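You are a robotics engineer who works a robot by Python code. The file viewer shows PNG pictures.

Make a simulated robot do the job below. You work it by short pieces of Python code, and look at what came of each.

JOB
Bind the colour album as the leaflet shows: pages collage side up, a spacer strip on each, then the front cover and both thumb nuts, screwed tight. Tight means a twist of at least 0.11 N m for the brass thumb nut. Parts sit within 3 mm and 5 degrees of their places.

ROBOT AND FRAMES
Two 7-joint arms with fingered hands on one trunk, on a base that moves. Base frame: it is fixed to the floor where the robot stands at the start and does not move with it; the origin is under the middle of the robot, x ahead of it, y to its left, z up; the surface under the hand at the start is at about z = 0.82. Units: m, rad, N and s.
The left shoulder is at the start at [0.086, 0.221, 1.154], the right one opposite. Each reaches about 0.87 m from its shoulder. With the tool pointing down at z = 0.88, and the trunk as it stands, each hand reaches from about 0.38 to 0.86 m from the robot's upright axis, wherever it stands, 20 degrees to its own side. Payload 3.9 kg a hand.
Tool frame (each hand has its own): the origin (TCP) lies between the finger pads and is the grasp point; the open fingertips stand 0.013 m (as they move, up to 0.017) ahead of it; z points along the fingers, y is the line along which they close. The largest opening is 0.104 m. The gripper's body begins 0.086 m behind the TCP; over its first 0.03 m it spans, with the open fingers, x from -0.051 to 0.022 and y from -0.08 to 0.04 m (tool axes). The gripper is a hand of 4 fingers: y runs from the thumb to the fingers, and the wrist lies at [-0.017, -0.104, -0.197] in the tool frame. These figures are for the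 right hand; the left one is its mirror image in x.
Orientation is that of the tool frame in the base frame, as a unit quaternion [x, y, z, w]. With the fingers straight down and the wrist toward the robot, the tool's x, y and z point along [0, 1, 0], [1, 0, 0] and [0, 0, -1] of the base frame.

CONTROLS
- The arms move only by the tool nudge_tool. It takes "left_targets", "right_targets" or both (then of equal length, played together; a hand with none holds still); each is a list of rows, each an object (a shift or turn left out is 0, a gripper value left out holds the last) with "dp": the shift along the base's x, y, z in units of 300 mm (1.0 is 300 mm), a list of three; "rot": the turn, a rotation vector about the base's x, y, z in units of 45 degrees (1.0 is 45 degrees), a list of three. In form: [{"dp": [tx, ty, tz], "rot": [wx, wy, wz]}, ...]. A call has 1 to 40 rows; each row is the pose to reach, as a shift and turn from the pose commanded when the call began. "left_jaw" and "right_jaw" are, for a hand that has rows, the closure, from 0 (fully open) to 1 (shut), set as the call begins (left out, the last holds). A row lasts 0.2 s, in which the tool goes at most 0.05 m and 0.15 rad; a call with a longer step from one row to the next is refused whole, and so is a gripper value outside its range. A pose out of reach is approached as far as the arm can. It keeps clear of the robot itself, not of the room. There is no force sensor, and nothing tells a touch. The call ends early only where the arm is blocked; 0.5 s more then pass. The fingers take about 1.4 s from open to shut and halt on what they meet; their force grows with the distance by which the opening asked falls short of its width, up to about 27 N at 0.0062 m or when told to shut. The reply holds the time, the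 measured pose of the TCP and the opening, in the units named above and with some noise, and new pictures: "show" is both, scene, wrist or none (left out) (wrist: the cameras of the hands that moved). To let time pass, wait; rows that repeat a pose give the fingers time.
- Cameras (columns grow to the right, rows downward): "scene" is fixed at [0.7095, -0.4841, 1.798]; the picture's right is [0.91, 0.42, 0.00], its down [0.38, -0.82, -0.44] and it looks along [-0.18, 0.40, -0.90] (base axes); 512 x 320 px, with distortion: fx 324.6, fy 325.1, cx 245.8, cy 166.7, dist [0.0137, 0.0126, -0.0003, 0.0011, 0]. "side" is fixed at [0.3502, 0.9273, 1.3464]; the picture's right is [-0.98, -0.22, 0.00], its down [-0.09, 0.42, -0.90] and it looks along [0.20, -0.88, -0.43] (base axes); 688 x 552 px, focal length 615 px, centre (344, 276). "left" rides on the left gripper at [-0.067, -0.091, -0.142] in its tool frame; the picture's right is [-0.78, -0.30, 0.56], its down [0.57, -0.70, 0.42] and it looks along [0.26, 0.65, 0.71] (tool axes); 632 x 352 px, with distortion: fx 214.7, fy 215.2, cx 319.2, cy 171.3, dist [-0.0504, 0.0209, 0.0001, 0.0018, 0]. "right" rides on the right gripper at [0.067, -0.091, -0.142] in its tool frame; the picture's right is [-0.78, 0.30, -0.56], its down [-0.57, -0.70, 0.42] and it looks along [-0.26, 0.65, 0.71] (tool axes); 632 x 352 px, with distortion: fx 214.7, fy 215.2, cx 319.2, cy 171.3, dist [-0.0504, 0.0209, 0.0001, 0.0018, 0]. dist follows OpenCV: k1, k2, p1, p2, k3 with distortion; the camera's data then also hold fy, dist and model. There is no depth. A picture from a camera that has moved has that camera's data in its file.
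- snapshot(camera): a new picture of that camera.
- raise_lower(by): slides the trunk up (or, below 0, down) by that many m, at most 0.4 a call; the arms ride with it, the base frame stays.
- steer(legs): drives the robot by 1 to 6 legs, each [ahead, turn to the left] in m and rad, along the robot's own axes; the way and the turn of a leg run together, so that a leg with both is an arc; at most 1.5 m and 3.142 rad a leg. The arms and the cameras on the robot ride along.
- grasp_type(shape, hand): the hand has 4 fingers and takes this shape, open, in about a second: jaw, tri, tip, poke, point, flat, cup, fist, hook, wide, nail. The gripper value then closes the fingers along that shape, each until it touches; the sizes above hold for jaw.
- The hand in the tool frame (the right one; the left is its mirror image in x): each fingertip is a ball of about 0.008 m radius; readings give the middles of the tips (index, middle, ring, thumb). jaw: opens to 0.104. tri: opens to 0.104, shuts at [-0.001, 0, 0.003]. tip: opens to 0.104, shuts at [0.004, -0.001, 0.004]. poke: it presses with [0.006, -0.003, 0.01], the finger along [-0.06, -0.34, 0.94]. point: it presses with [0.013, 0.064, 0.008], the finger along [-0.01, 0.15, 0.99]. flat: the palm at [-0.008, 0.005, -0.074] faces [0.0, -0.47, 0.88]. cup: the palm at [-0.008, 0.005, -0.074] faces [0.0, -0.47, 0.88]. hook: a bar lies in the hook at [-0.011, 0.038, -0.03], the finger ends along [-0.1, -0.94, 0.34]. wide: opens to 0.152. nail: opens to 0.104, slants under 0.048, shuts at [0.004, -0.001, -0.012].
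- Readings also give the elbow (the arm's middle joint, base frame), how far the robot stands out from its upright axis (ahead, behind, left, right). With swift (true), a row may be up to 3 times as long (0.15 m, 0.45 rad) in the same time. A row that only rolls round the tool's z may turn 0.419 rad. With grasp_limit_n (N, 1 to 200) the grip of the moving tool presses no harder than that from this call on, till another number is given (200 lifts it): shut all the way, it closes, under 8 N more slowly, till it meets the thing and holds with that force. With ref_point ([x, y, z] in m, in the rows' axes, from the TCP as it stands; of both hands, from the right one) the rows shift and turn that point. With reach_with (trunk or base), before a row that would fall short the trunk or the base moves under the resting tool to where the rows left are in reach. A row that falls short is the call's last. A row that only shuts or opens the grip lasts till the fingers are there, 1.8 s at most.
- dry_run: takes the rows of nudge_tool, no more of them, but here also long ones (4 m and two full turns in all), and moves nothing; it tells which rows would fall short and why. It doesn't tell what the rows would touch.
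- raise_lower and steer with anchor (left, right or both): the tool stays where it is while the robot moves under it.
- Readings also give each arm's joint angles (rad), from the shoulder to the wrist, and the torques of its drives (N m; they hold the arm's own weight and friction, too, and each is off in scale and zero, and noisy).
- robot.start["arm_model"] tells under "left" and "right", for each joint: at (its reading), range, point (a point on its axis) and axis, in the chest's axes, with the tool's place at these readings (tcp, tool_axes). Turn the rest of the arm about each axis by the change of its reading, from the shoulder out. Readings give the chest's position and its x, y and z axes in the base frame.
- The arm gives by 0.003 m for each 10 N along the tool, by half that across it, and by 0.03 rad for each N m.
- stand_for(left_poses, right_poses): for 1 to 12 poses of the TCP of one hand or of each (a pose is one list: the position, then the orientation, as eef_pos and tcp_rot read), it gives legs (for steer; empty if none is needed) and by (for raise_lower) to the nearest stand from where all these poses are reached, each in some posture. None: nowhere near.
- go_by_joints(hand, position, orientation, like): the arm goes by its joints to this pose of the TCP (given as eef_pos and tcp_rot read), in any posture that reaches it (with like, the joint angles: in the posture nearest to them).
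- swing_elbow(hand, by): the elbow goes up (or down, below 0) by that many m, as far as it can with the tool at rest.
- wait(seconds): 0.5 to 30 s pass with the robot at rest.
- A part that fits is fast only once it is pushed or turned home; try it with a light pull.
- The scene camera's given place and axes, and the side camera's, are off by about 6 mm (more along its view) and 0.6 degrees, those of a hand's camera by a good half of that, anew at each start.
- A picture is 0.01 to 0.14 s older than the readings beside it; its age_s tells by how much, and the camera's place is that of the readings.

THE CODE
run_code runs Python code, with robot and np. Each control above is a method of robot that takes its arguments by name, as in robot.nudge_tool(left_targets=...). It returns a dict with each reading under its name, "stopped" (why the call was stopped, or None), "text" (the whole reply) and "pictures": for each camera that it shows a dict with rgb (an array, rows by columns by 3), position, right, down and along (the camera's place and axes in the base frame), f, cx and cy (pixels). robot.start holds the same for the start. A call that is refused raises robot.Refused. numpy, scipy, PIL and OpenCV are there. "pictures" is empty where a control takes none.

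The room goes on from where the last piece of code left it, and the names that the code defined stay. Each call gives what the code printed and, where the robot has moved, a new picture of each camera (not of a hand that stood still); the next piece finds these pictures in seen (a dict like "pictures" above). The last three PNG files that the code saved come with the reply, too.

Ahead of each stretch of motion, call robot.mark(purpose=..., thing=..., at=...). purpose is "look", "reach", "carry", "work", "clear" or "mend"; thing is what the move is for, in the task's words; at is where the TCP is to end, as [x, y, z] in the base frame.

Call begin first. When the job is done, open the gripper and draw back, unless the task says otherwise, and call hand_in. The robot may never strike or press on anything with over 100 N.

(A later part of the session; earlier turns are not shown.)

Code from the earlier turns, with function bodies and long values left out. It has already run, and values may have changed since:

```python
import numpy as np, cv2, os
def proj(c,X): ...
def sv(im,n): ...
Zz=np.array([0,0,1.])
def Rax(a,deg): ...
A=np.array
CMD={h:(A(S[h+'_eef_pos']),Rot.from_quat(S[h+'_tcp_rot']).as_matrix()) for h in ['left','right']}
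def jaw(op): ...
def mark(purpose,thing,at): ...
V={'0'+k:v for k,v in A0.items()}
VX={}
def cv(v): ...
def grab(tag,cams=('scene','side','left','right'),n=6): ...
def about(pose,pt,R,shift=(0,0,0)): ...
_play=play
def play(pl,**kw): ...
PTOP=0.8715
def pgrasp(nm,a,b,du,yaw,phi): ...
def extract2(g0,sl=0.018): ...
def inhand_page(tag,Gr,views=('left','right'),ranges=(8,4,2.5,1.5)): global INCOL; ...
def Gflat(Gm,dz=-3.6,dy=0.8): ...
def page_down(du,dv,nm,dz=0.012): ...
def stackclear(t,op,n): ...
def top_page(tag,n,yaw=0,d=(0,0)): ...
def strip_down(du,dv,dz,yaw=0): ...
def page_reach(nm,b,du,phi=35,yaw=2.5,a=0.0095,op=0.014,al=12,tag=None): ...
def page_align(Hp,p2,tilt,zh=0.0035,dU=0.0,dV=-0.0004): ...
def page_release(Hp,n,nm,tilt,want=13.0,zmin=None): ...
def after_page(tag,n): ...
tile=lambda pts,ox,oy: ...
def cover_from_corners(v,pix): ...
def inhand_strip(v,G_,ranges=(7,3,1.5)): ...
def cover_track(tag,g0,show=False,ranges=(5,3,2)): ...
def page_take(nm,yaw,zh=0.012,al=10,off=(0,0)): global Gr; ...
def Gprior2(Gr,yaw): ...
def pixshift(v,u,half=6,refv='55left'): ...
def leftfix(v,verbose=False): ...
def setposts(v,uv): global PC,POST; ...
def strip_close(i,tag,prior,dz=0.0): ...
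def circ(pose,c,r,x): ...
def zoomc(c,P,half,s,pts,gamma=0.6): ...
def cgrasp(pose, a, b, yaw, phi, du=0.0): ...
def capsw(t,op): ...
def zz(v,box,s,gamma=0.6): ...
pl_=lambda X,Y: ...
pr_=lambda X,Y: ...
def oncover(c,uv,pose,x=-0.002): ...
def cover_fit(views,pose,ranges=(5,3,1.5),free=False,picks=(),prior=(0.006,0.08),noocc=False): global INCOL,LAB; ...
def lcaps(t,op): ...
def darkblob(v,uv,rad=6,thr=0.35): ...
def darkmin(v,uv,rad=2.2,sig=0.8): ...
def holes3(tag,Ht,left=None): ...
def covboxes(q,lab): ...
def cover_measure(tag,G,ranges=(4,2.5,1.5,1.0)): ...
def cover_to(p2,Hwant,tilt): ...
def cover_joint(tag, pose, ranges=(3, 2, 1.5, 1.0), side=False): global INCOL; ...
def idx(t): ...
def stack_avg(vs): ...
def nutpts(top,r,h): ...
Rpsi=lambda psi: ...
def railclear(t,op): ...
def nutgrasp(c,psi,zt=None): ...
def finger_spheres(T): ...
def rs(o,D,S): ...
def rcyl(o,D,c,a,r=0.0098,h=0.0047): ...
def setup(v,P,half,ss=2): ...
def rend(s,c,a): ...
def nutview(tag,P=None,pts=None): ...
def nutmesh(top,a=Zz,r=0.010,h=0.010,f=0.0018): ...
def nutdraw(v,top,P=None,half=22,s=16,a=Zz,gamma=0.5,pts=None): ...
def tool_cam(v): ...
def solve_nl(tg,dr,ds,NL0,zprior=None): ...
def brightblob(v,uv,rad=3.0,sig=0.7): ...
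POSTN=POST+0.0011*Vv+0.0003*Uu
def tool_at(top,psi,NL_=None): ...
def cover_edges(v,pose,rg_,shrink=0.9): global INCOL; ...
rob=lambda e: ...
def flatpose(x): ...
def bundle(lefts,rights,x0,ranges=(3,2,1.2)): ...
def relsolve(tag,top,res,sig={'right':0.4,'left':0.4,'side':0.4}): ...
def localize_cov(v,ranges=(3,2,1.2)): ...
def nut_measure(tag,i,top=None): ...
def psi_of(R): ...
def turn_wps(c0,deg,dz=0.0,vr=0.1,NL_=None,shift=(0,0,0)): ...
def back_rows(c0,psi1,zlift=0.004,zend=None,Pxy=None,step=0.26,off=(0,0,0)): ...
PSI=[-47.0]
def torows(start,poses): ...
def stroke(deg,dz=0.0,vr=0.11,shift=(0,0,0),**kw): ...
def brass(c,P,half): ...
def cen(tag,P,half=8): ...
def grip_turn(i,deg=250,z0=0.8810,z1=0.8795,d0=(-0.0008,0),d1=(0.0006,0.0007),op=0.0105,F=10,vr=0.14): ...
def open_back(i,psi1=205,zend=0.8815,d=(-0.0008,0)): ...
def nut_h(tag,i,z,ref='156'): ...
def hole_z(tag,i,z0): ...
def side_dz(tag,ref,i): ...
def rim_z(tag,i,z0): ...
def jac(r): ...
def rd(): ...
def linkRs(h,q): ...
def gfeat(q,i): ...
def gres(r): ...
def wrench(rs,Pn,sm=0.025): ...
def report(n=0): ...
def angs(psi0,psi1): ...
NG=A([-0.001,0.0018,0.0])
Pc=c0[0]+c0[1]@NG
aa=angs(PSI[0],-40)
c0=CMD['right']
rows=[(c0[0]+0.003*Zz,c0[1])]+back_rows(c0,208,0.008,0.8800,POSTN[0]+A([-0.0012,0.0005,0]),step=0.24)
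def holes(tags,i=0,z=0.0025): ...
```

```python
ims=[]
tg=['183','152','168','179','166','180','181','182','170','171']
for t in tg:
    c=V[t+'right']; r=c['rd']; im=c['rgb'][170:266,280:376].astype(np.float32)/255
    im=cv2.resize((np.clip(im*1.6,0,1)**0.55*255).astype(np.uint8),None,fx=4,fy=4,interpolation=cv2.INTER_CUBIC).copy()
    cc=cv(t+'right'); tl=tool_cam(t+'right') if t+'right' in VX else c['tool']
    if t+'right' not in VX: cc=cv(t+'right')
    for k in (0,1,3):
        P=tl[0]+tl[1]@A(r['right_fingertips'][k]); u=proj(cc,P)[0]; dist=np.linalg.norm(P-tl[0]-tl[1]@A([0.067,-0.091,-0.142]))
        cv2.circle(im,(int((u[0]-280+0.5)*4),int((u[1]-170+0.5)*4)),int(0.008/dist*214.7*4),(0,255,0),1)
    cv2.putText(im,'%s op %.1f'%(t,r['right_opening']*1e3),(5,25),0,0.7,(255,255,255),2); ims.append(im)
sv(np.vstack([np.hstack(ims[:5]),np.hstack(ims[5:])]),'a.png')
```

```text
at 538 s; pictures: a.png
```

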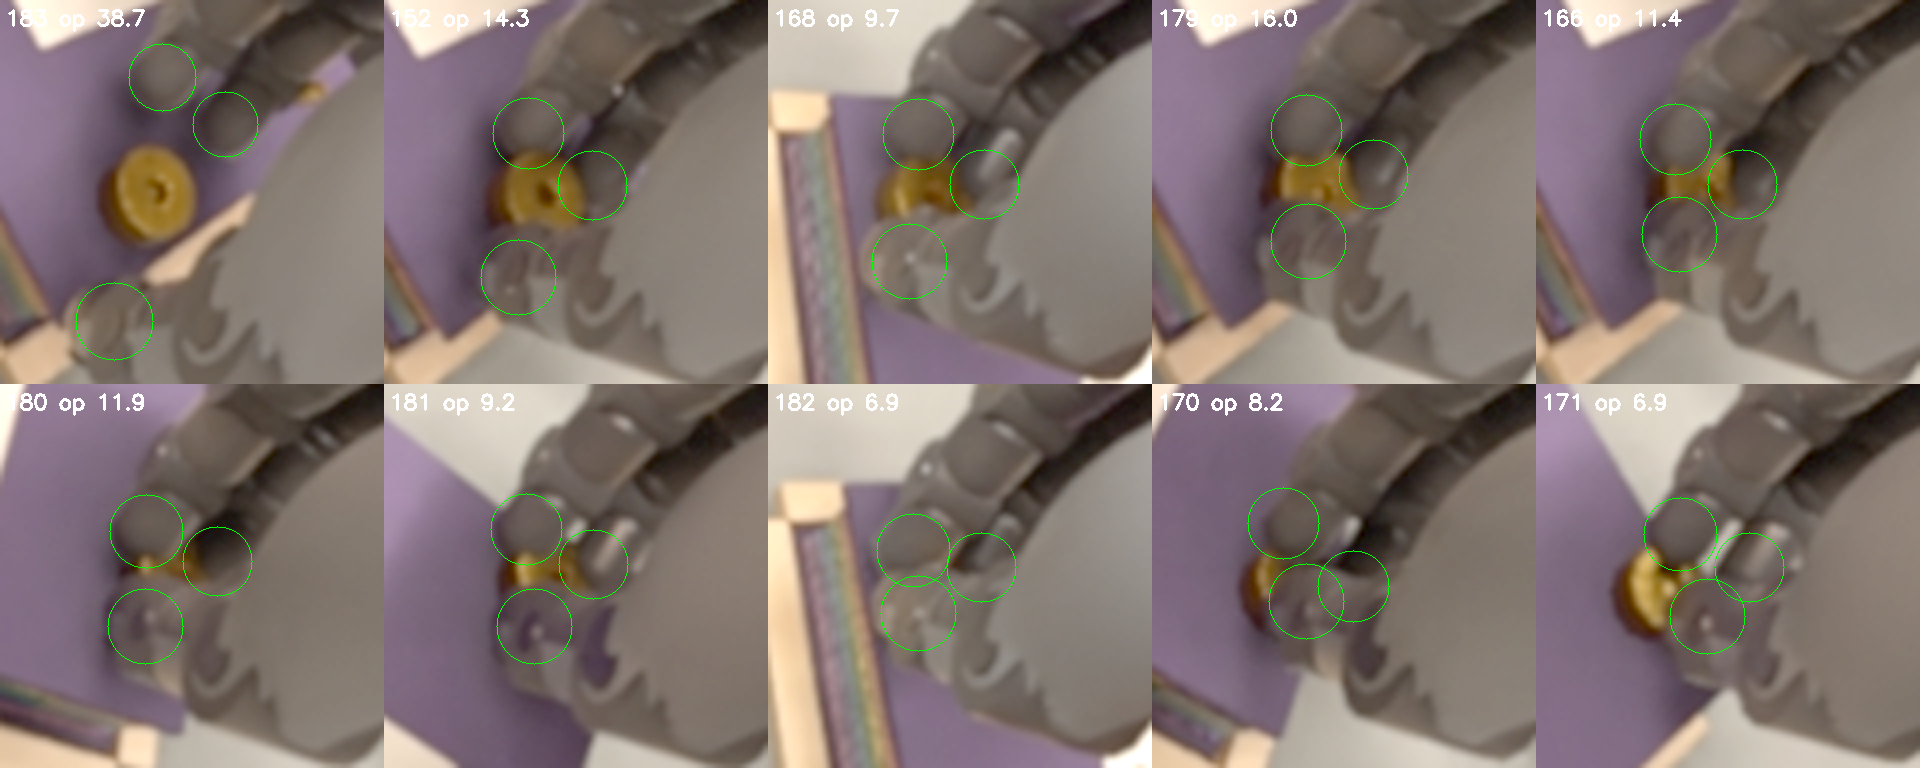

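```python
def nut_in_tool(tag,i,z_true=0.0025,z0=0.0025):
    rz=rim_z(tag,i,z0); c=cv(tag+'right'); top=POSTN[i]+rz[0]*1e-3*Zz; tl=tool_cam(tag+'right')
    C=tl[0]+tl[1]@A([0.067,-0.091,-0.142]); d=top-C; P=C+d*((PTOP+z_true-C[2])/d[2])
    return (tl[1].T@(P-tl[0])*1e3).round(1),rz
for t in ('163','165','169','173','177','178','183'): print(t,*nut_in_tool(t,0),V[t+'right']['tool'][0])
c0=(CMD['right'][0]-0.005*Zz,CMD['right'][1])
rows=[c0]+[(c0[0],Rpsi(208-23*k)) for k in (1,2,3)]
print(robot.dry_run(right_targets=torows(CMD['right'],rows))['text'][:100],CMD['right'][0])
```

```text
163 [-0.9  1.5  5.7] (2.82, 0.66, 1.43, 25) [ 0.4796 -0.1319  0.8786]
165 [-2.6  0.7  5.5] (3.06, 0.55, 1.67, 20) [ 0.4798 -0.1316  0.8785]
169 [-0.8  2.5  5.5] (2.78, 0.51, 1.71, 21) [ 0.4798 -0.1313  0.879 ]
173 [-0.3  3.4  5. ] (2.28, 0.92, 1.56, 19) [ 0.4805 -0.1317  0.8791]
177 [-0.4 -0.2  7.2] (2.85, 0.46, 1.44, 23) [ 0.479  -0.132   0.8796]
178 [-0.8 -0.6  6.4] (2.58, 0.32, 1.4, 23) [ 0.4778 -0.1321  0.8797]
183 [0.3 2.2 4.4] (3.9, 0.68, 1.55, 21) [ 0.4793 -0.1316  0.8789]
every row is in reach
right fingertips at the last pose, as now bent (base frame): [[0.453, -0.12, 0 [ 0.4799 -0.1314  0.88  ]
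at 538 s; pictures: scene, side
```

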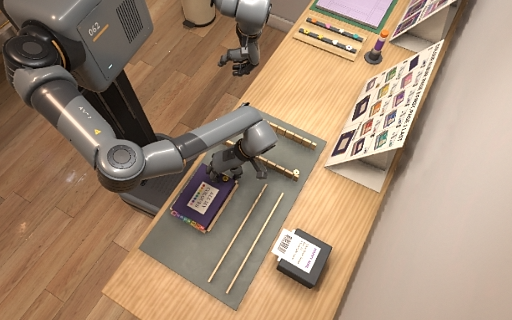

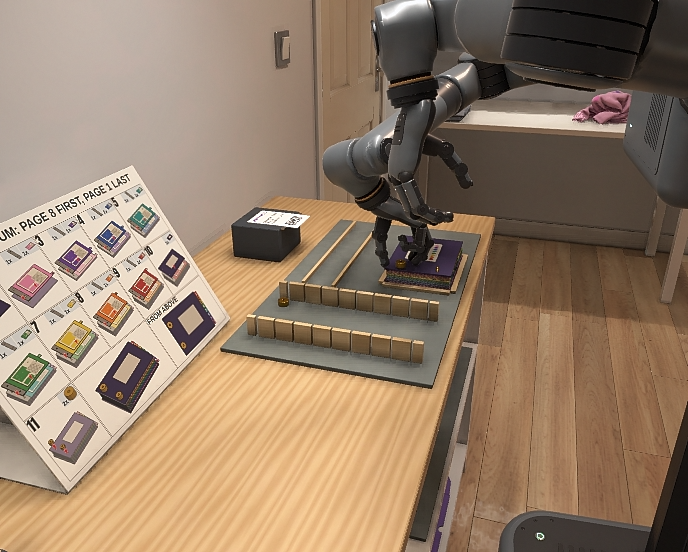

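```python
R=CMD['right'][1]; c0=(A([0.4791,-0.1318,0.8750]),R)
mark('work','brass thumb nut',c0[0])
play({'right':[c0]},rjaw=jaw(0.026),grasp_limit_n=11)
rows=[c0,c0,c0]+[(c0[0],Rpsi(208-23*k)) for k in (1,2,3)]
r=_play({'right':rows},rjaw=jaw(0.002),grasp_limit_n=11); PSI[0]=208-69
report(4)
grab('184',('right','side'),8); sv(nutview('184'),'a.png')
```

```text
right t=538.6 p [ 0.4788 -0.1333  0.8755] err mm [-0.3 -1.5  0.5] mrad [-3. -1. -6.] open 0.0295 q [ 1.19  0.67 -1.43  1.55  1.72 -1.81 -2.5 ] chz 1.2578 
right t=540.5 p [ 0.4785 -0.1342  0.8744] err mm [-0.6 -2.4 -0.6] mrad [-5.  2. -1.] open 0.011 q [ 1.05  0.92 -1.27  1.62  2.   -1.35 -1.67] chz 1.2562 
540.5 z 0.8744 op 11.0 [[7.3, 11.6, 3.1], [-10.8, 10.6, 1.8], [0.0, -8.7, 1.6]] F [-1.5  2.2 -1.2] Mz -0.052
541.0 z 0.8745 op 10.7 [[8.0, 12.0, 2.5], [-10.8, 10.6, 1.8], [0.0, -8.7, 1.6]] F [-1.8  1.6 -1.8] Mz 0.011
541.6 z 0.8762 op 10.2 [[7.8, 13.7, 4.6], [-10.4, 7.7, 1.7], [0.2, -6.8, 0.5]] F [-4.7  2.6 -7.1] Mz -0.122
542.2 z 0.8756 op 6.6 [[7.8, 13.7, 4.6], [-10.6, 5.5, 1.5], [-0.2, -8.1, 1.5]] F [-4.9  0.9 -4.9] Mz 0.006
542.8 z 0.8766 op 6.3 [[7.6, 13.2, 4.3], [-10.7, 5.0, 1.2], [0.1, -8.8, 2.1]] F [-4.3  0.1 -5.7] Mz -0.033
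mean F [-3.5  1.5 -4.2] Mz -0.037 +- 0.025
at 543 s; pictures: scene, right, side, a.png
```

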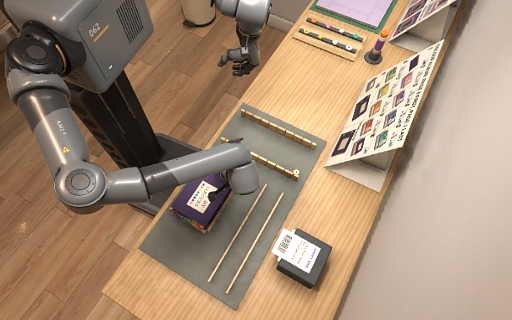

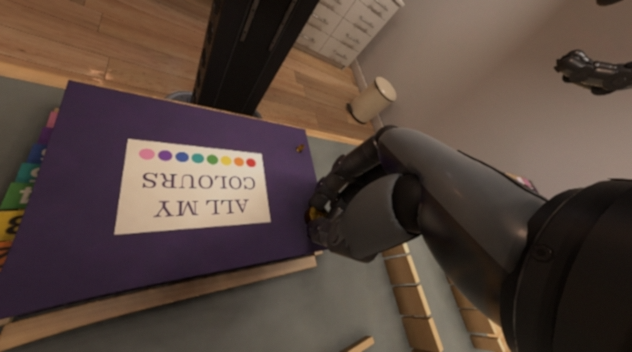

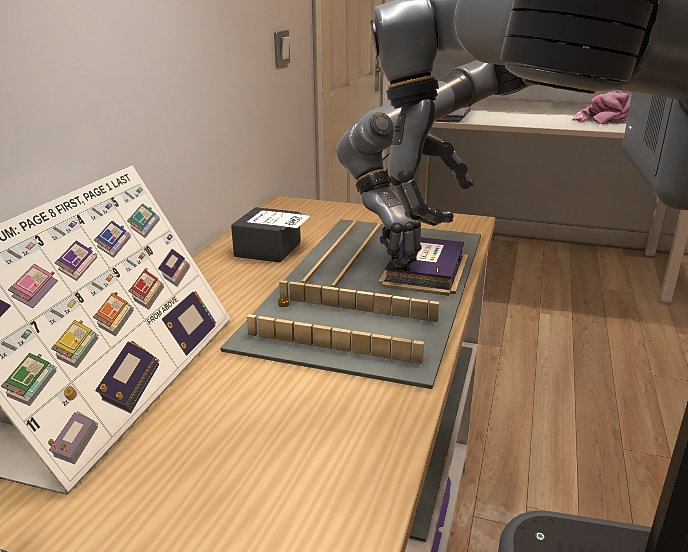

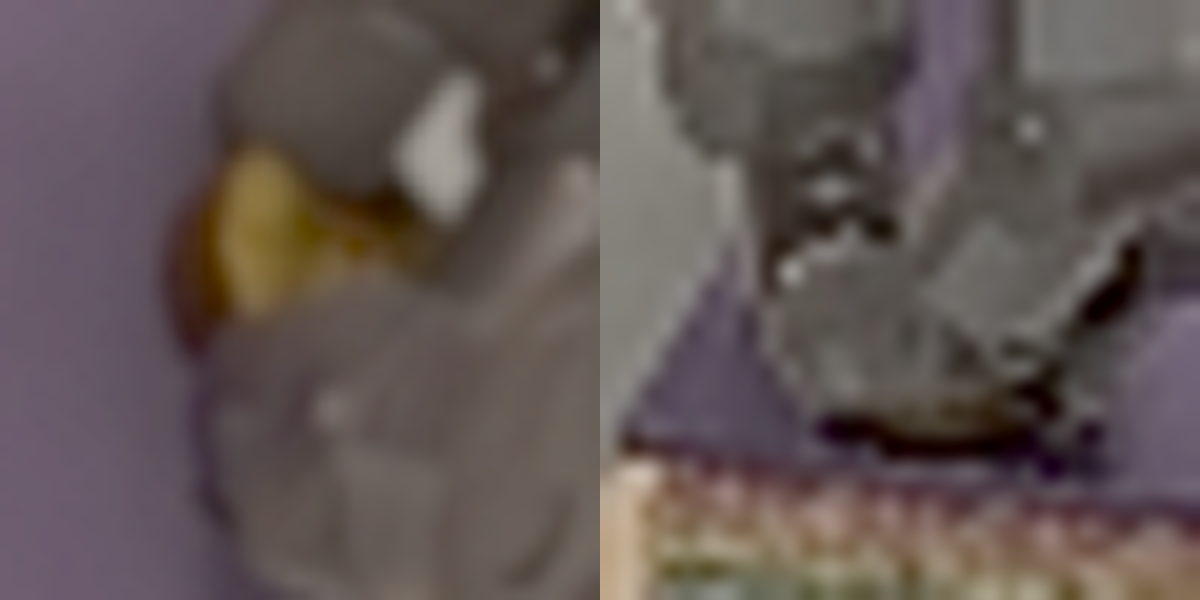

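```python
tags=['151','156','158','159','161','163','165','169','173','177','183']
def side_meas(t):
    im=V[t+'side']['rgb'].astype(np.float32); ch=(im[...,0]+im[...,1])/2-im[...,2]
    w=ch[255:271,392:409].copy(); bg=np.median(ch[259:268,389:393]); w=np.clip(w-bg-6,0,None); w[:4,13:]=0; w[14:]=0
    yy,xx=np.mgrid[255:271,392:409]; cx,cy=(w*xx).sum()/w.sum(),(w*yy).sum()/w.sum()
    # spine edge: blue share falls from the cover to the pages
    b=im[...,2]-im[...,0]; es=[]
    for x in range(408,440):
        y0=int(round(272.5+(x-408)*0.115)); col=b[y0-4:y0+4,x]; hi=np.median(b[y0-5:y0-3,x]); t_=np.clip((col+25)/(hi+25),0,1); es.append(y0-4+t_.sum()-(x-408)*0.115)
    # far edge of the cover against the mat
    g=im[...,1]; ex=[]
    for y in range(249,258):
        x0=int(round(392-(y-255)*0.58)); row=g[y,x0-4:x0+5]; t_=(row-row[-1])/(row[0]-row[-1]+1e-3); ex.append(x0-4+t_.sum()+(y-255)*0.58)
    return cx,cy,np.mean(es),np.median(ex),w.sum()
M_=A([side_meas(t) for t in tags]); D=M_-M_[0]
for t,d,m in zip(tags,D,M_): print(t,'nut dx,dy',d[:2].round(2),'spine dy',d[2].round(2),'far dx',d[3].round(2),'drop mm',round((d[1]-(d[2]-0.115*0)-0.115*d[0])/0.483,2),round(m[4]))
```

```text
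code307:9: RuntimeWarning: divide by zero encountered in divide
  y0=int(round(272.5+(x-408)*0.115)); col=b[y0-4:y0+4,x]; hi=np.median(b[y0-5:y0-3,x]); t_=np.clip((col+25)/(hi+25),0,1); es.append(y0-4+t_.sum()-(x-408)*0.115)
151 nut dx,dy [0. 0.] spine dy 0.0 far dx 0.0 drop mm 0.0 3616
156 nut dx,dy [-0.16  0.35] spine dy 0.15 far dx -0.26 drop mm 0.47 3760
158 nut dx,dy [-0.09  0.32] spine dy 0.01 far dx -0.32 drop mm 0.67 3267
159 nut dx,dy [-0.22  0.55] spine dy 0.13 far dx -0.37 drop mm 0.91 3498
161 nut dx,dy [-0.3  0.9] spine dy 0.13 far dx -0.37 drop mm 1.66 3488
163 nut dx,dy [-0.32  1.26] spine dy 0.19 far dx -0.39 drop mm 2.29 3346
165 nut dx,dy [-0.33  1.26] spine dy 0.18 far dx -0.35 drop mm 2.31 3166
169 nut dx,dy [-0.21  1.09] spine dy -0.1 far dx -0.27 drop mm 2.52 3078
173 nut dx,dy [0.56 1.32] spine dy -0.25 far dx 1.18 drop mm 3.11 3218
177 nut dx,dy [-0.23  1.48] spine dy 0.19 far dx -0.42 drop mm 2.73 3168
183 nut dx,dy [0.53 1.22] spine dy -0.32 far dx -0.36 drop mm 3.06 3575
at 543 s; pictures: none, as the robot has not moved
```

```python
NG=A([-0.001,0.0015,0.0])
def run_rows(i,psi0,psi1,z0,z1,d0,d1):
    aa=[0]+angs(psi0,psi1); rows=[]
    for a in aa:
        s=min(a/max(psi0-psi1,1)*1.3,1); R=Rpsi(psi0-a); Pv=A([POSTN[i][0]+d0[0]+(d1[0]-d0[0])*s,POSTN[i][1]+d0[1]+(d1[1]-d0[1])*s,z0+(z1-z0)*s]); rows.append((Pv-R@NG,R))
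    return rows
rows=run_rows(0,139,-43,0.8760,0.8758,(-0.0008,0.0006),(-0.0002,0.0002))
print(len(rows),robot.dry_run(right_targets=torows(CMD['right'],rows))['text'][:100])
mark('work','brass thumb nut',rows[-1][0])
r=_play({'right':[rows[0],rows[0]]},rjaw=jaw(0.026),grasp_limit_n=10)
play({'right':[rows[0]]*2+rows},rjaw=jaw(0.0105),grasp_limit_n=10); PSI[0]=-43
report(0)
grab('185',('right','side'),8); sv(nutview('185'),'a.png')
```

```text
31 every row is in reach
right fingertips at the last pose, as now bent (base frame): [[0.493, -0.133, 
right t=544.3 p [ 0.4776 -0.1337  0.8755] err mm [-1.2 -0.7 -0.5] mrad [ 0.  4. -1.] open 0.0265 q [ 1.05  0.92 -1.27  1.61  2.   -1.35 -1.68] chz 1.2568 
right t=551.4 p [ 0.477  -0.1308  0.8755] err mm [-1.5 -0.9 -0.3] mrad [-1. -3. -4.] open 0.0096 q [ 0.43  0.65 -1.05  2.03  0.07 -1.85  1.87] chz 1.2567 
551.4 z 0.8755 op 9.6 [[7.6, 12.9, 3.3], [-10.7, 12.5, 4.1], [-0.7, -14.4, 2.9]] F [ 1.  -0.6 -2.8] Mz -0.053
at 554 s; pictures: scene, right, side, a.png
```

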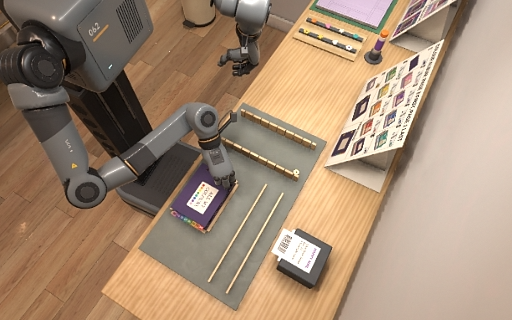

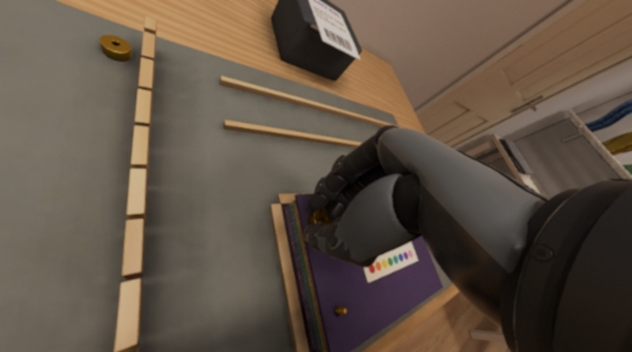

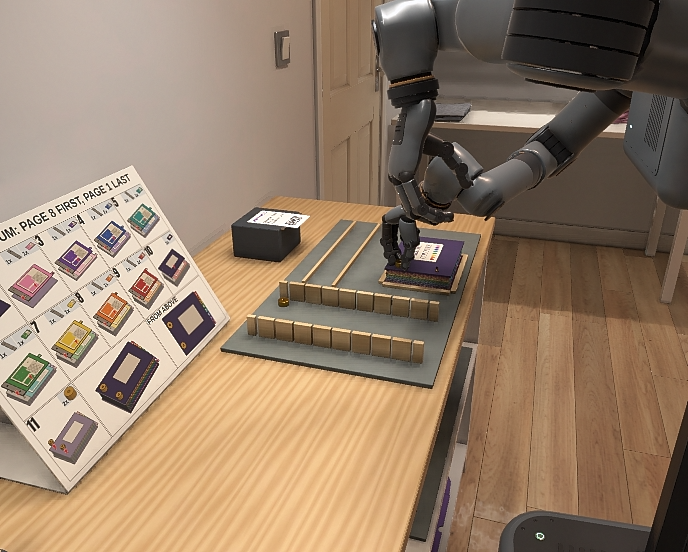

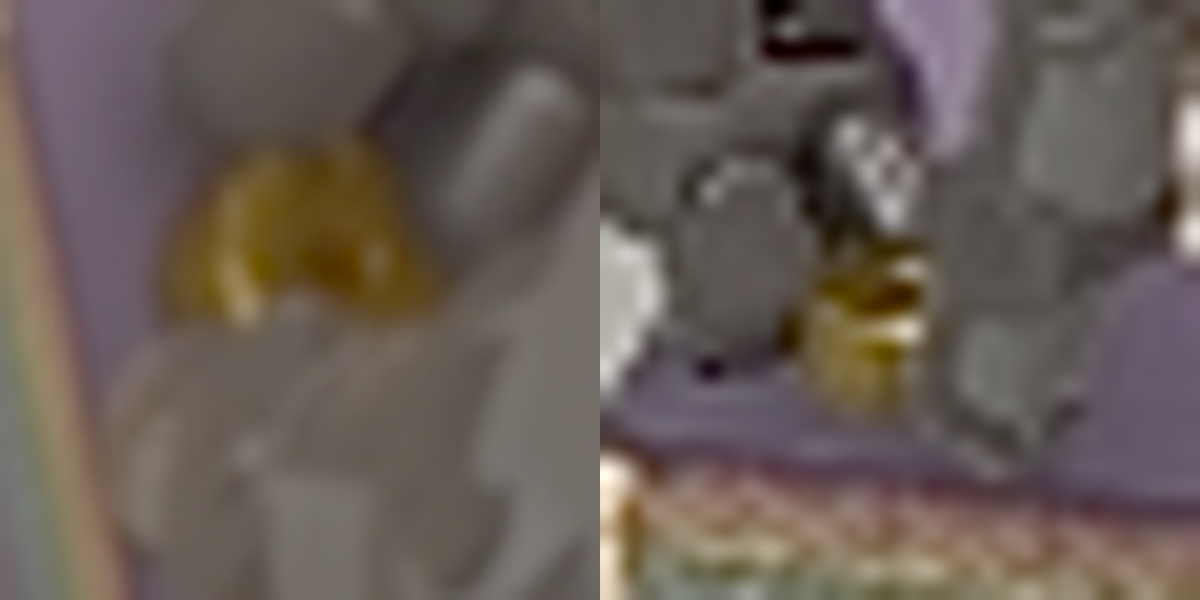

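```python
def back(i,d=(-0.0012,0.0005),zend=0.8790,psi1=208):
    c0=CMD['right']; rows=back_rows(c0,psi1,0.006,zend,POSTN[i]+A([d[0],d[1],0]),step=0.24)
    mark('reach','brass thumb nut',rows[-1][0]); play({'right':[c0]+rows},rjaw=jaw(0.038)); PSI[0]=psi1
def show_hist(tags):
    M_=A([side_meas(t) for t in ['151']+tags]); D=M_-M_[0]
    for t,d in zip(tags,D[1:]): print(t,'nut',d[:2].round(2),'spine',d[2].round(2),'drop mm',round((d[1]-d[2]-0.115*d[0])/0.483,2),'rim',rim_z(t,0,0.0025)[:2])
back(0); nut_h('186',0,0.0018,'183'); print(nut_in_tool('186',0)); show_hist(['173','177','183','186'])
rows=run_rows(0,208,-43,0.8765,0.8763,(-0.0012,0.0008),(-0.0002,0.0002)); print(len(rows))
mark('work','brass thumb nut',rows[-1][0])
play({'right':[rows[0]]*2+rows},rjaw=jaw(0.0105),grasp_limit_n=10); PSI[0]=-43
report(0)
back(0); nut_h('187',0,0.0018,'186'); print(nut_in_tool('187',0)); show_hist(['186','187'])
sv(holes(['173','177','183','186','187']),'b.png')
```

```text
right t=559.5 p [ 0.4806 -0.131   0.8773] err mm [ 0.9  0.6 -1.7] mrad [ 0.  0. -2.] open 0.0383 q [ 1.21  0.67 -1.44  1.54  1.74 -1.8  -2.5 ] chz 1.2576 
(118, 0.11, [-0.4, 1.3, -1.3, 0.7, -0.9, -2.6])
nut in tool [0.1 3.5 4.2]
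(array([0.1, 3.6, 3.5]), (2.58, 0.77, 1.63, 18))
173 nut [0.56 1.32] spine -0.25 drop mm 3.11 rim (2.28, 0.92)
177 nut [-0.23  1.48] spine 0.19 drop mm 2.73 rim (2.85, 0.46)
183 nut [0.53 1.22] spine -0.32 drop mm 3.06 rim (3.9, 0.68)
186 nut [-0.01  1.09] spine -0.21 drop mm 2.68 rim (2.58, 0.77)
40
right t=568.6 p [ 0.478  -0.1294  0.8758] err mm [-0.5  0.5 -0.5] mrad [ 0.  0. -1.] open 0.0095 q [ 0.43  0.65 -1.05  2.03  0.07 -1.85  1.87] chz 1.2578 
568.6 z 0.8758 op 9.5 [[7.8, 11.8, 4.1], [-11.8, 12.8, 4.0], [0.2, -14.7, 3.4]] F [-0.5 -0.1 -0.3] Mz 0.056
right t=574.2 p [ 0.4808 -0.1317  0.8784] err mm [ 1.1 -0.1 -0.6] mrad [-3.  2. -2.] open 0.0381 q [ 1.22  0.66 -1.46  1.54  1.76 -1.79 -2.5 ] chz 1.2584 
(125, 0.14, [0.2, -0.7, -0.3, -2.3, 2.3, 2.8])
nut in tool [-0.5  1.5  5.8]
(array([-0.2,  1.1,  5.1]), (1.89, 0.67, 1.49, 20))
186 nut [-0.01  1.09] spine -0.21 drop mm 2.68 rim (2.58, 0.77)
187 nut [-0.04  1.26] spine -0.07 drop mm 2.75 rim (1.89, 0.67)
at 574 s; pictures: scene, right, side, a.png, b.png
```

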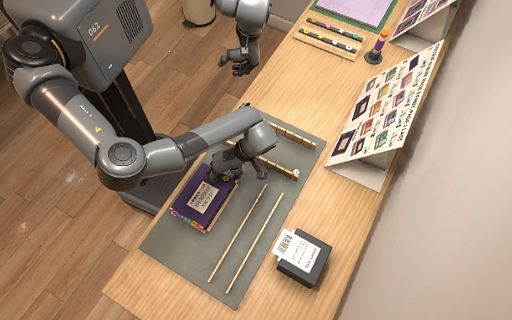

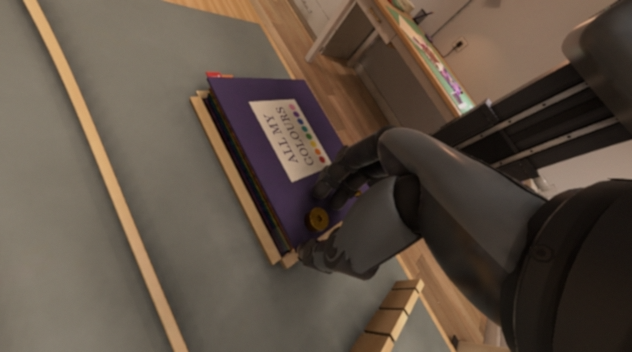

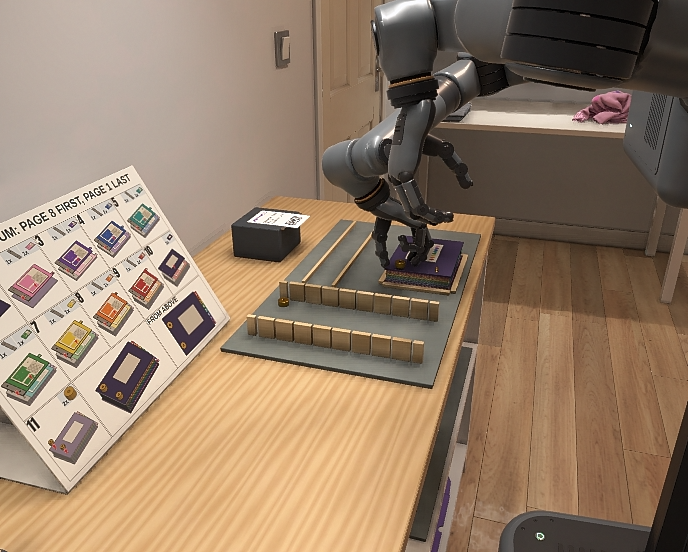

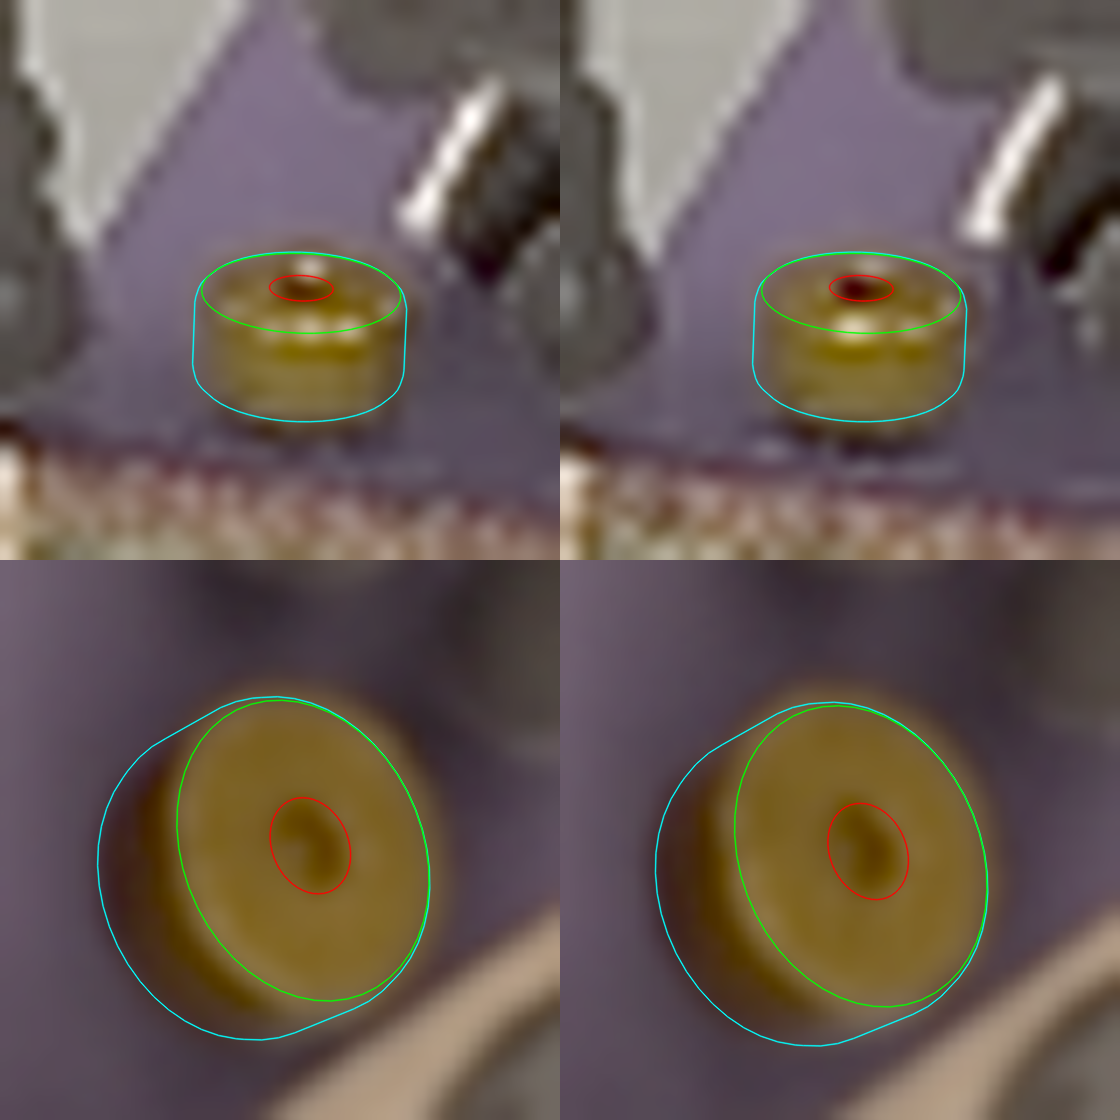

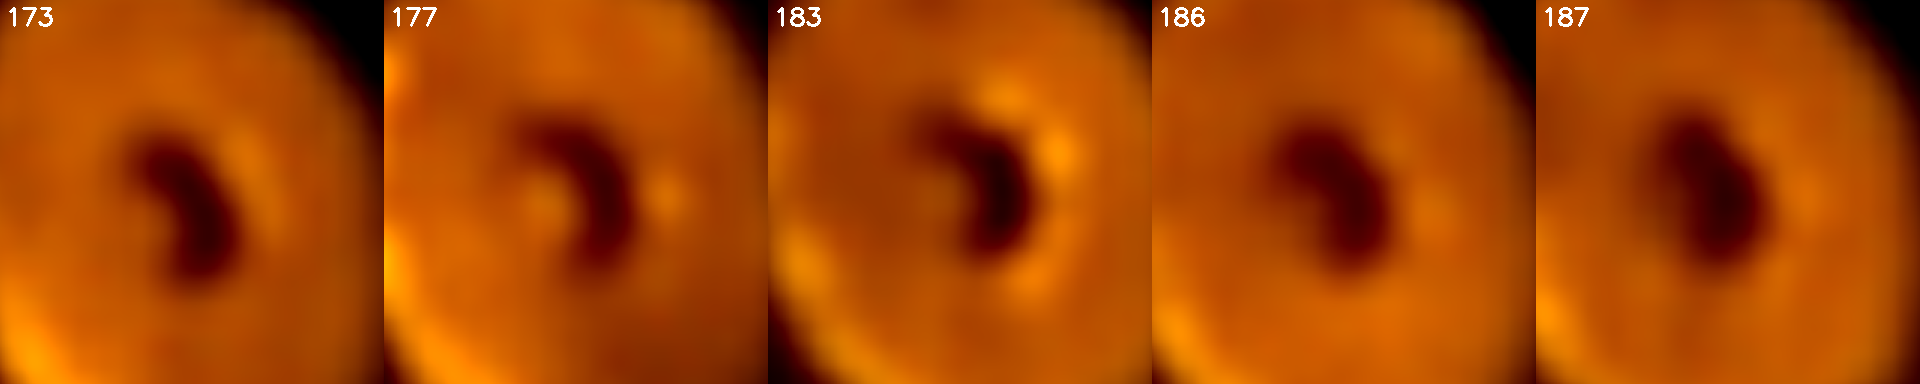

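```python
c=CMD['right']; R=c[1]
p=c[0]+R@A([0.0018,-0.0004,0]); p[2]=0.8880
mark('work','brass thumb nut',[p[0],p[1],0.880])
play({'right':[(p,R)]},rjaw=jaw(0.030),grasp_limit_n=16)
rows=[(p,R),(p,R)]+[(A([p[0],p[1],z]),R) for z in (0.882,0.877,0.872,0.8685)]
r=_play({'right':rows},rjaw=jaw(0.007),grasp_limit_n=16)
report(2)
grab('188',('right','side'),8); sv(nutview('188'),'a.png')
```

```text
right t=574.9 p [ 0.4825 -0.1328  0.8873] err mm [ 1.6  0.2 -0.7] mrad [-4.  0. -5.] open 0.0321 q [ 1.23  0.68 -1.45  1.55  1.77 -1.8  -2.5 ] chz 1.2584 
right t=577.4 p [ 0.479  -0.1349  0.8809] err mm [-1.9 -1.9 12.4] mrad [-3. -1. -3.] open 0.0102 q [ 1.22  0.67 -1.46  1.53  1.75 -1.8  -2.52] chz 1.2581 
577.4 z 0.8809 op 10.2 [[8.3, 12.2, 3.3], [-11.4, 8.2, 0.3], [0.0, -13.4, 3.1]] F [  5.1   3.9 -31.4] Mz -0.188
577.9 z 0.882 op 11.1 [[7.9, 12.2, 3.6], [-11.0, 8.7, 0.5], [-0.1, -9.3, 2.1]] F [  2.4   2.1 -30.8] Mz -0.089
578.4 z 0.8819 op 11.3 [[7.9, 12.2, 3.6], [-11.0, 8.7, 0.5], [-0.1, -9.3, 2.1]] F [  2.3   2.3 -29.8] Mz -0.128
mean F [  3.2   2.8 -30.8] Mz -0.114 +- 0.029
at 578 s; pictures: scene, right, left, side, a.png
```

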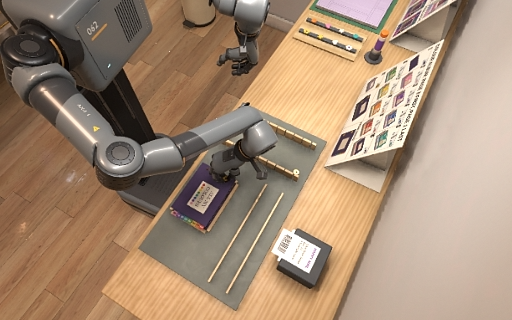

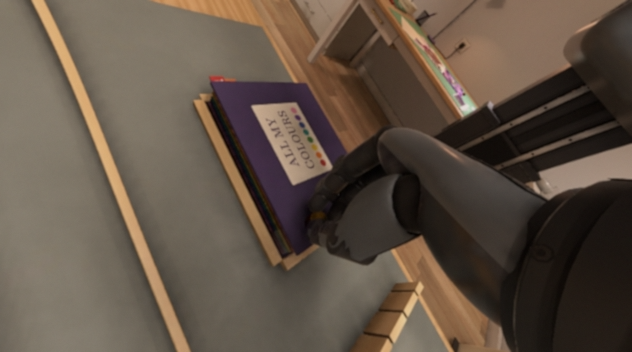

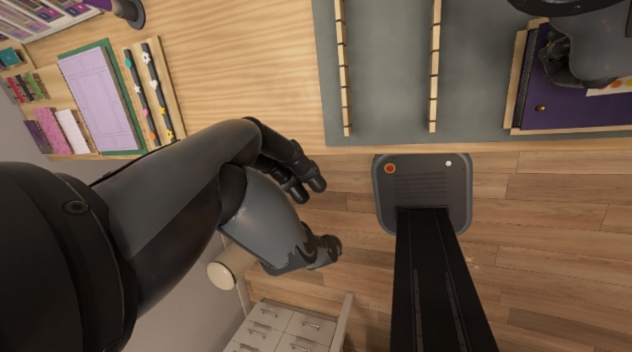

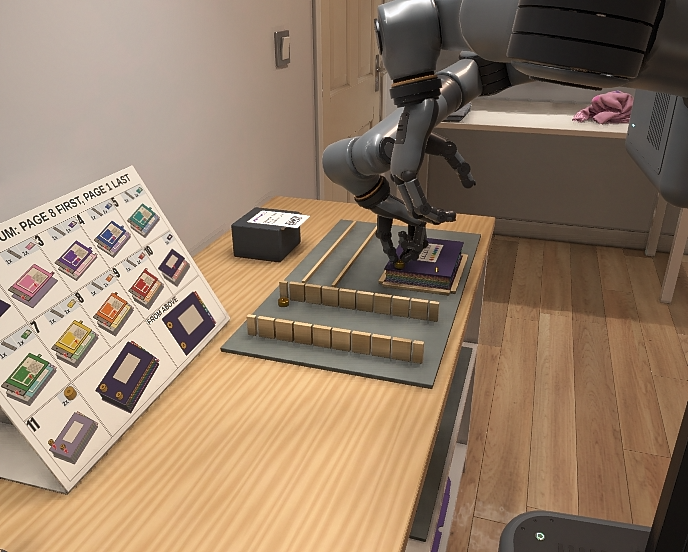

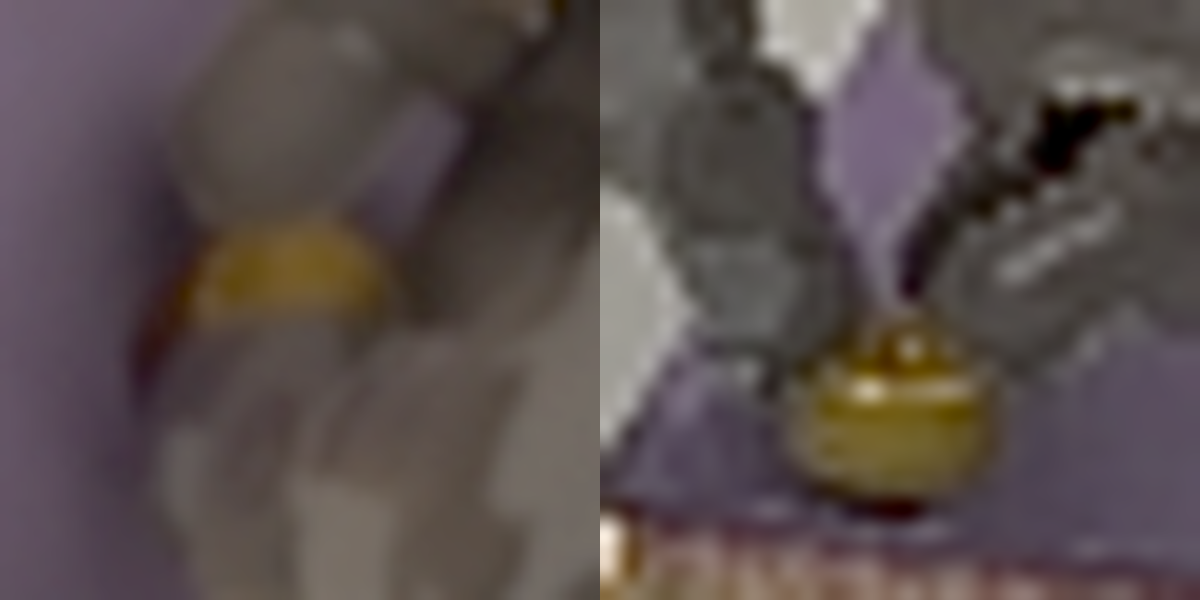

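```python
c0=CMD['right']; Pc=c0[0]+c0[1]@A([-0.001,0.0005,0])+A([-0.001,0.0005,0])
print(c0[0],Pc)
rows=[about(c0,Pc,Rax(Zz,-7*k),A([-0.0008,0.0012,0])*k/6) for k in range(1,7)]
mark('work','brass thumb nut',[rows[-1][0][0],rows[-1][0][1],0.881])
r=_play({'right':rows}); PSI[0]-=42
report(3)
grab('189',('right','side'),8); sv(nutview('189'),'a.png')
```

```text
[ 0.4809 -0.133   0.8685] [ 0.479  -0.1318  0.8685]
right t=580.0 p [ 0.4787 -0.1336  0.8823] err mm [-0.1 -0.8 13.8] mrad [-1. -8.  1.] open 0.0083 q [ 1.13  0.79 -1.33  1.52  1.95 -1.59 -2.01] chz 1.2563 
580.0 z 0.8823 op 8.3 [[8.1, 9.1, 4.0], [-11.1, 8.3, -0.2], [-2.1, -6.7, 0.4]] F [  1.9   5.1 -30. ] Mz -0.144
580.5 z 0.8823 op 8.0 [[8.1, 9.1, 4.0], [-11.1, 8.3, -0.2], [-2.1, -6.7, 0.4]] F [  2.7   4.5 -30. ] Mz -0.134
581.0 z 0.8822 op 9.0 [[8.1, 9.1, 4.0], [-11.1, 8.3, -0.2], [-2.1, -6.7, 0.4]] F [  2.2   4.4 -29.9] Mz -0.083
581.5 z 0.8823 op 8.0 [[8.1, 9.1, 4.0], [-11.4, 7.2, 0.4], [-2.1, -6.7, 0.4]] F [  2.    4.4 -29.6] Mz -0.105
mean F [  2.2   4.7 -30. ] Mz -0.109 +- 0.025
at 581 s; pictures: scene, right, side, a.png
```

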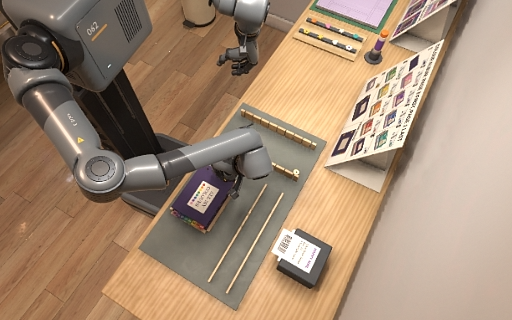

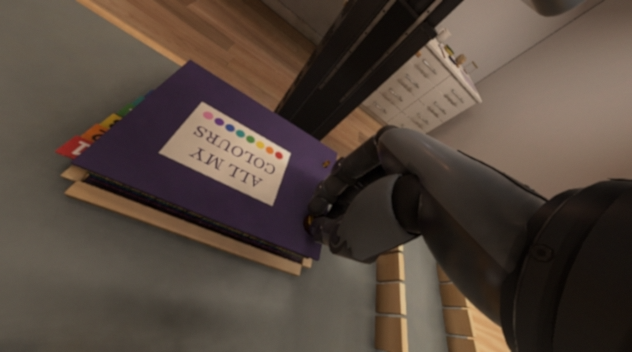

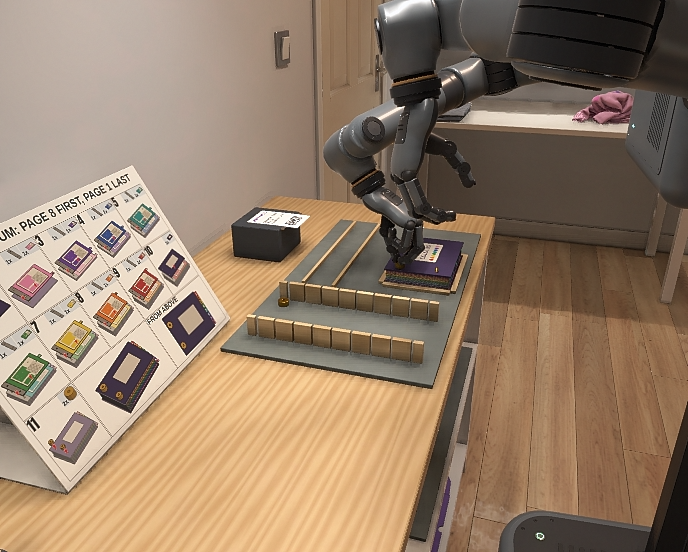

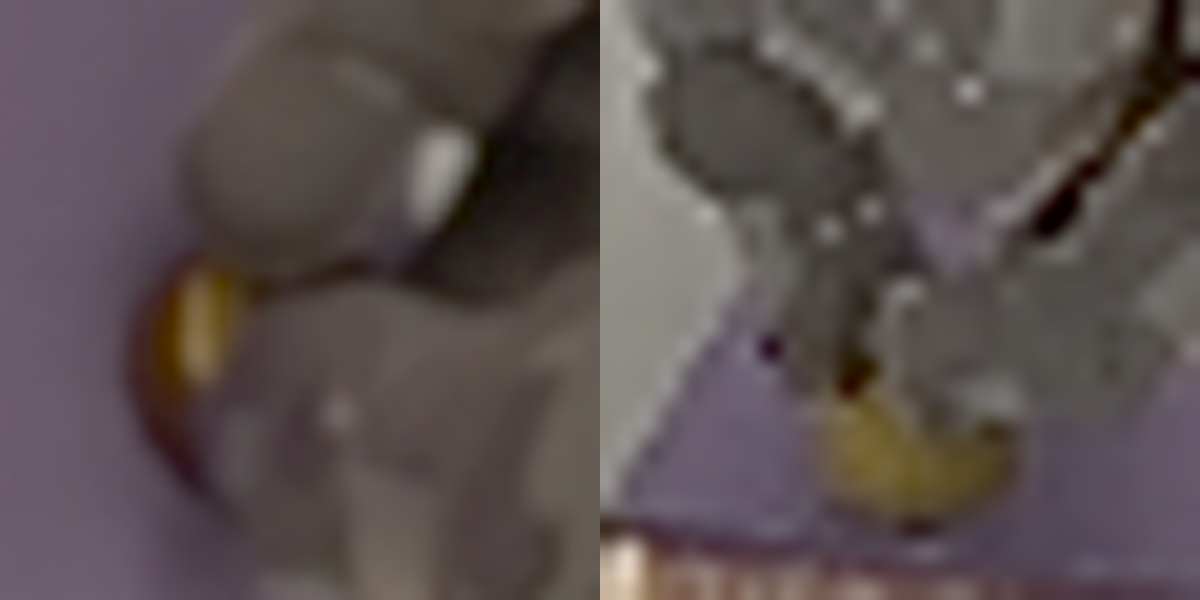

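```python
c0=CMD['right']; Pc=A([0.4782,-0.1310,c0[0][2]])
rows=[about(c0,Pc,Rax(Zz,-7*k),A([0.0,0.0003,0.001])*k/8) for k in range(1,9)]
mark('work','brass thumb nut',[rows[-1][0][0],rows[-1][0][1],0.881])
r=_play({'right':rows}); PSI[0]-=56
report(1); print(CMD['right'][0])
grab('190',('right','side'),8); sv(nutview('190'),'a.png')
```

```text
right t=583.6 p [ 0.477  -0.13    0.8818] err mm [-0.1  2.2 12.3] mrad [  4. -10.   7.] open 0.008 q [ 1.    1.09 -1.28  1.81  1.97 -1.   -1.26] chz 1.2584 
583.6 z 0.8818 op 8.0 [[6.5, 5.7, 1.9], [-11.4, 7.2, 0.4], [-6.0, -8.0, 1.4]] F [  1.8   0.7 -26.1] Mz -0.279
584.1 z 0.8828 op 7.7 [[7.3, 7.4, 2.5], [-11.4, 7.2, 0.4], [-6.0, -8.0, 1.4]] F [ -0.1   0.5 -25.8] Mz -0.217
mean F [  0.8   0.6 -26. ] Mz -0.258 +- 0.033
[ 0.4771 -0.1322  0.8695]
at 584 s; pictures: scene, right, side, a.png
```

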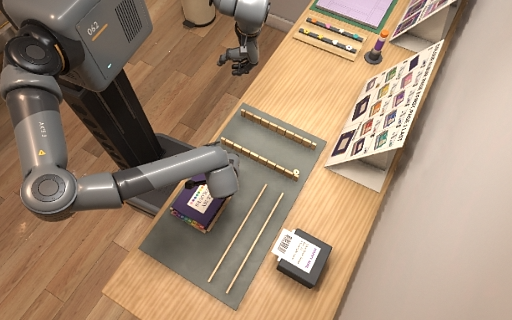

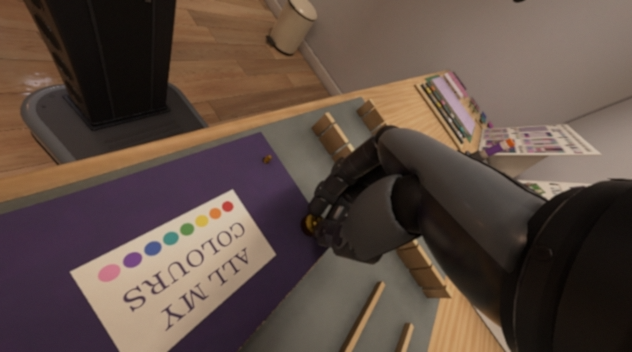

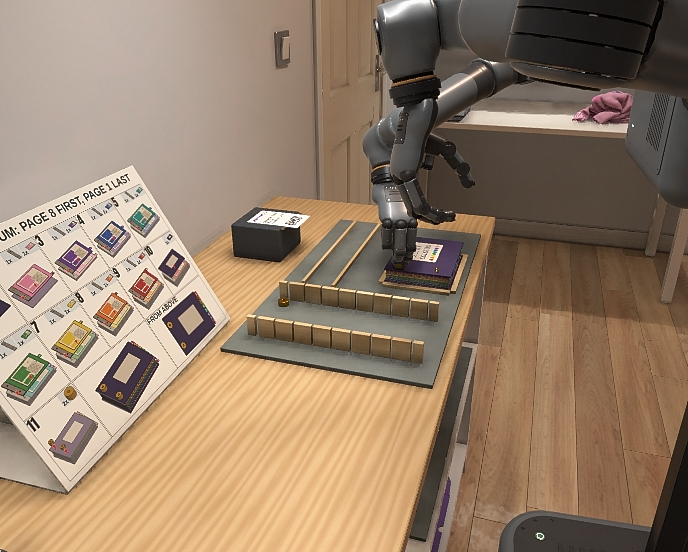

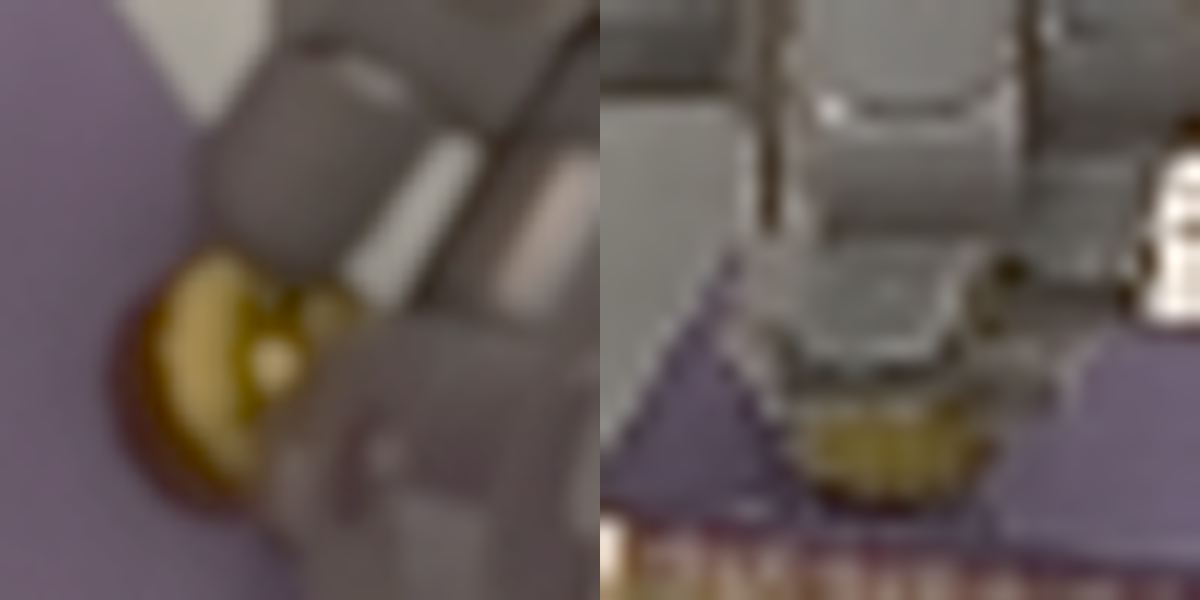

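```python
c0=CMD['right']; Pc=A([0.4775,-0.1320,c0[0][2]])
rows=[about(c0,Pc,Rax(Zz,-7*k),A([-0.0003,-0.0008,-0.0005])*k/3) for k in range(1,4)]
mark('work','brass thumb nut',[rows[-1][0][0],rows[-1][0][1],0.881])
r=_play({'right':rows}); PSI[0]-=21
report(2); print(CMD['right'][0])
grab('191',('right','side'),8); sv(nutview('191'),'a.png')
```

```text
right t=585.2 p [ 0.4792 -0.1296  0.8813] err mm [ 2.4  3.2 12.3] mrad [  8. -12.   3.] open 0.0089 q [ 0.99  1.21 -1.34  1.97  1.81 -0.71 -0.85] chz 1.2554 
585.2 z 0.8813 op 8.9 [[6.6, 6.6, 2.1], [-10.5, 11.6, 4.0], [-6.7, -7.5, 0.6]] F [  0.3  -0.3 -25.5] Mz -0.222
585.7 z 0.8817 op 6.6 [[7.5, 6.7, 2.2], [-10.5, 7.5, 1.7], [-7.2, -7.1, 0.9]] F [ -0.5  -0.6 -24.1] Mz -0.125
586.2 z 0.8816 op 7.8 [[7.5, 6.7, 2.2], [-10.4, 11.1, 2.7], [-6.8, -7.7, 1.3]] F [ -0.9  -0.7 -23.9] Mz -0.171
mean F [ -0.4  -0.5 -24.6] Mz -0.175 +- 0.031
[ 0.4768 -0.1328  0.869 ]
at 586 s; pictures: scene, right, side, a.png
```

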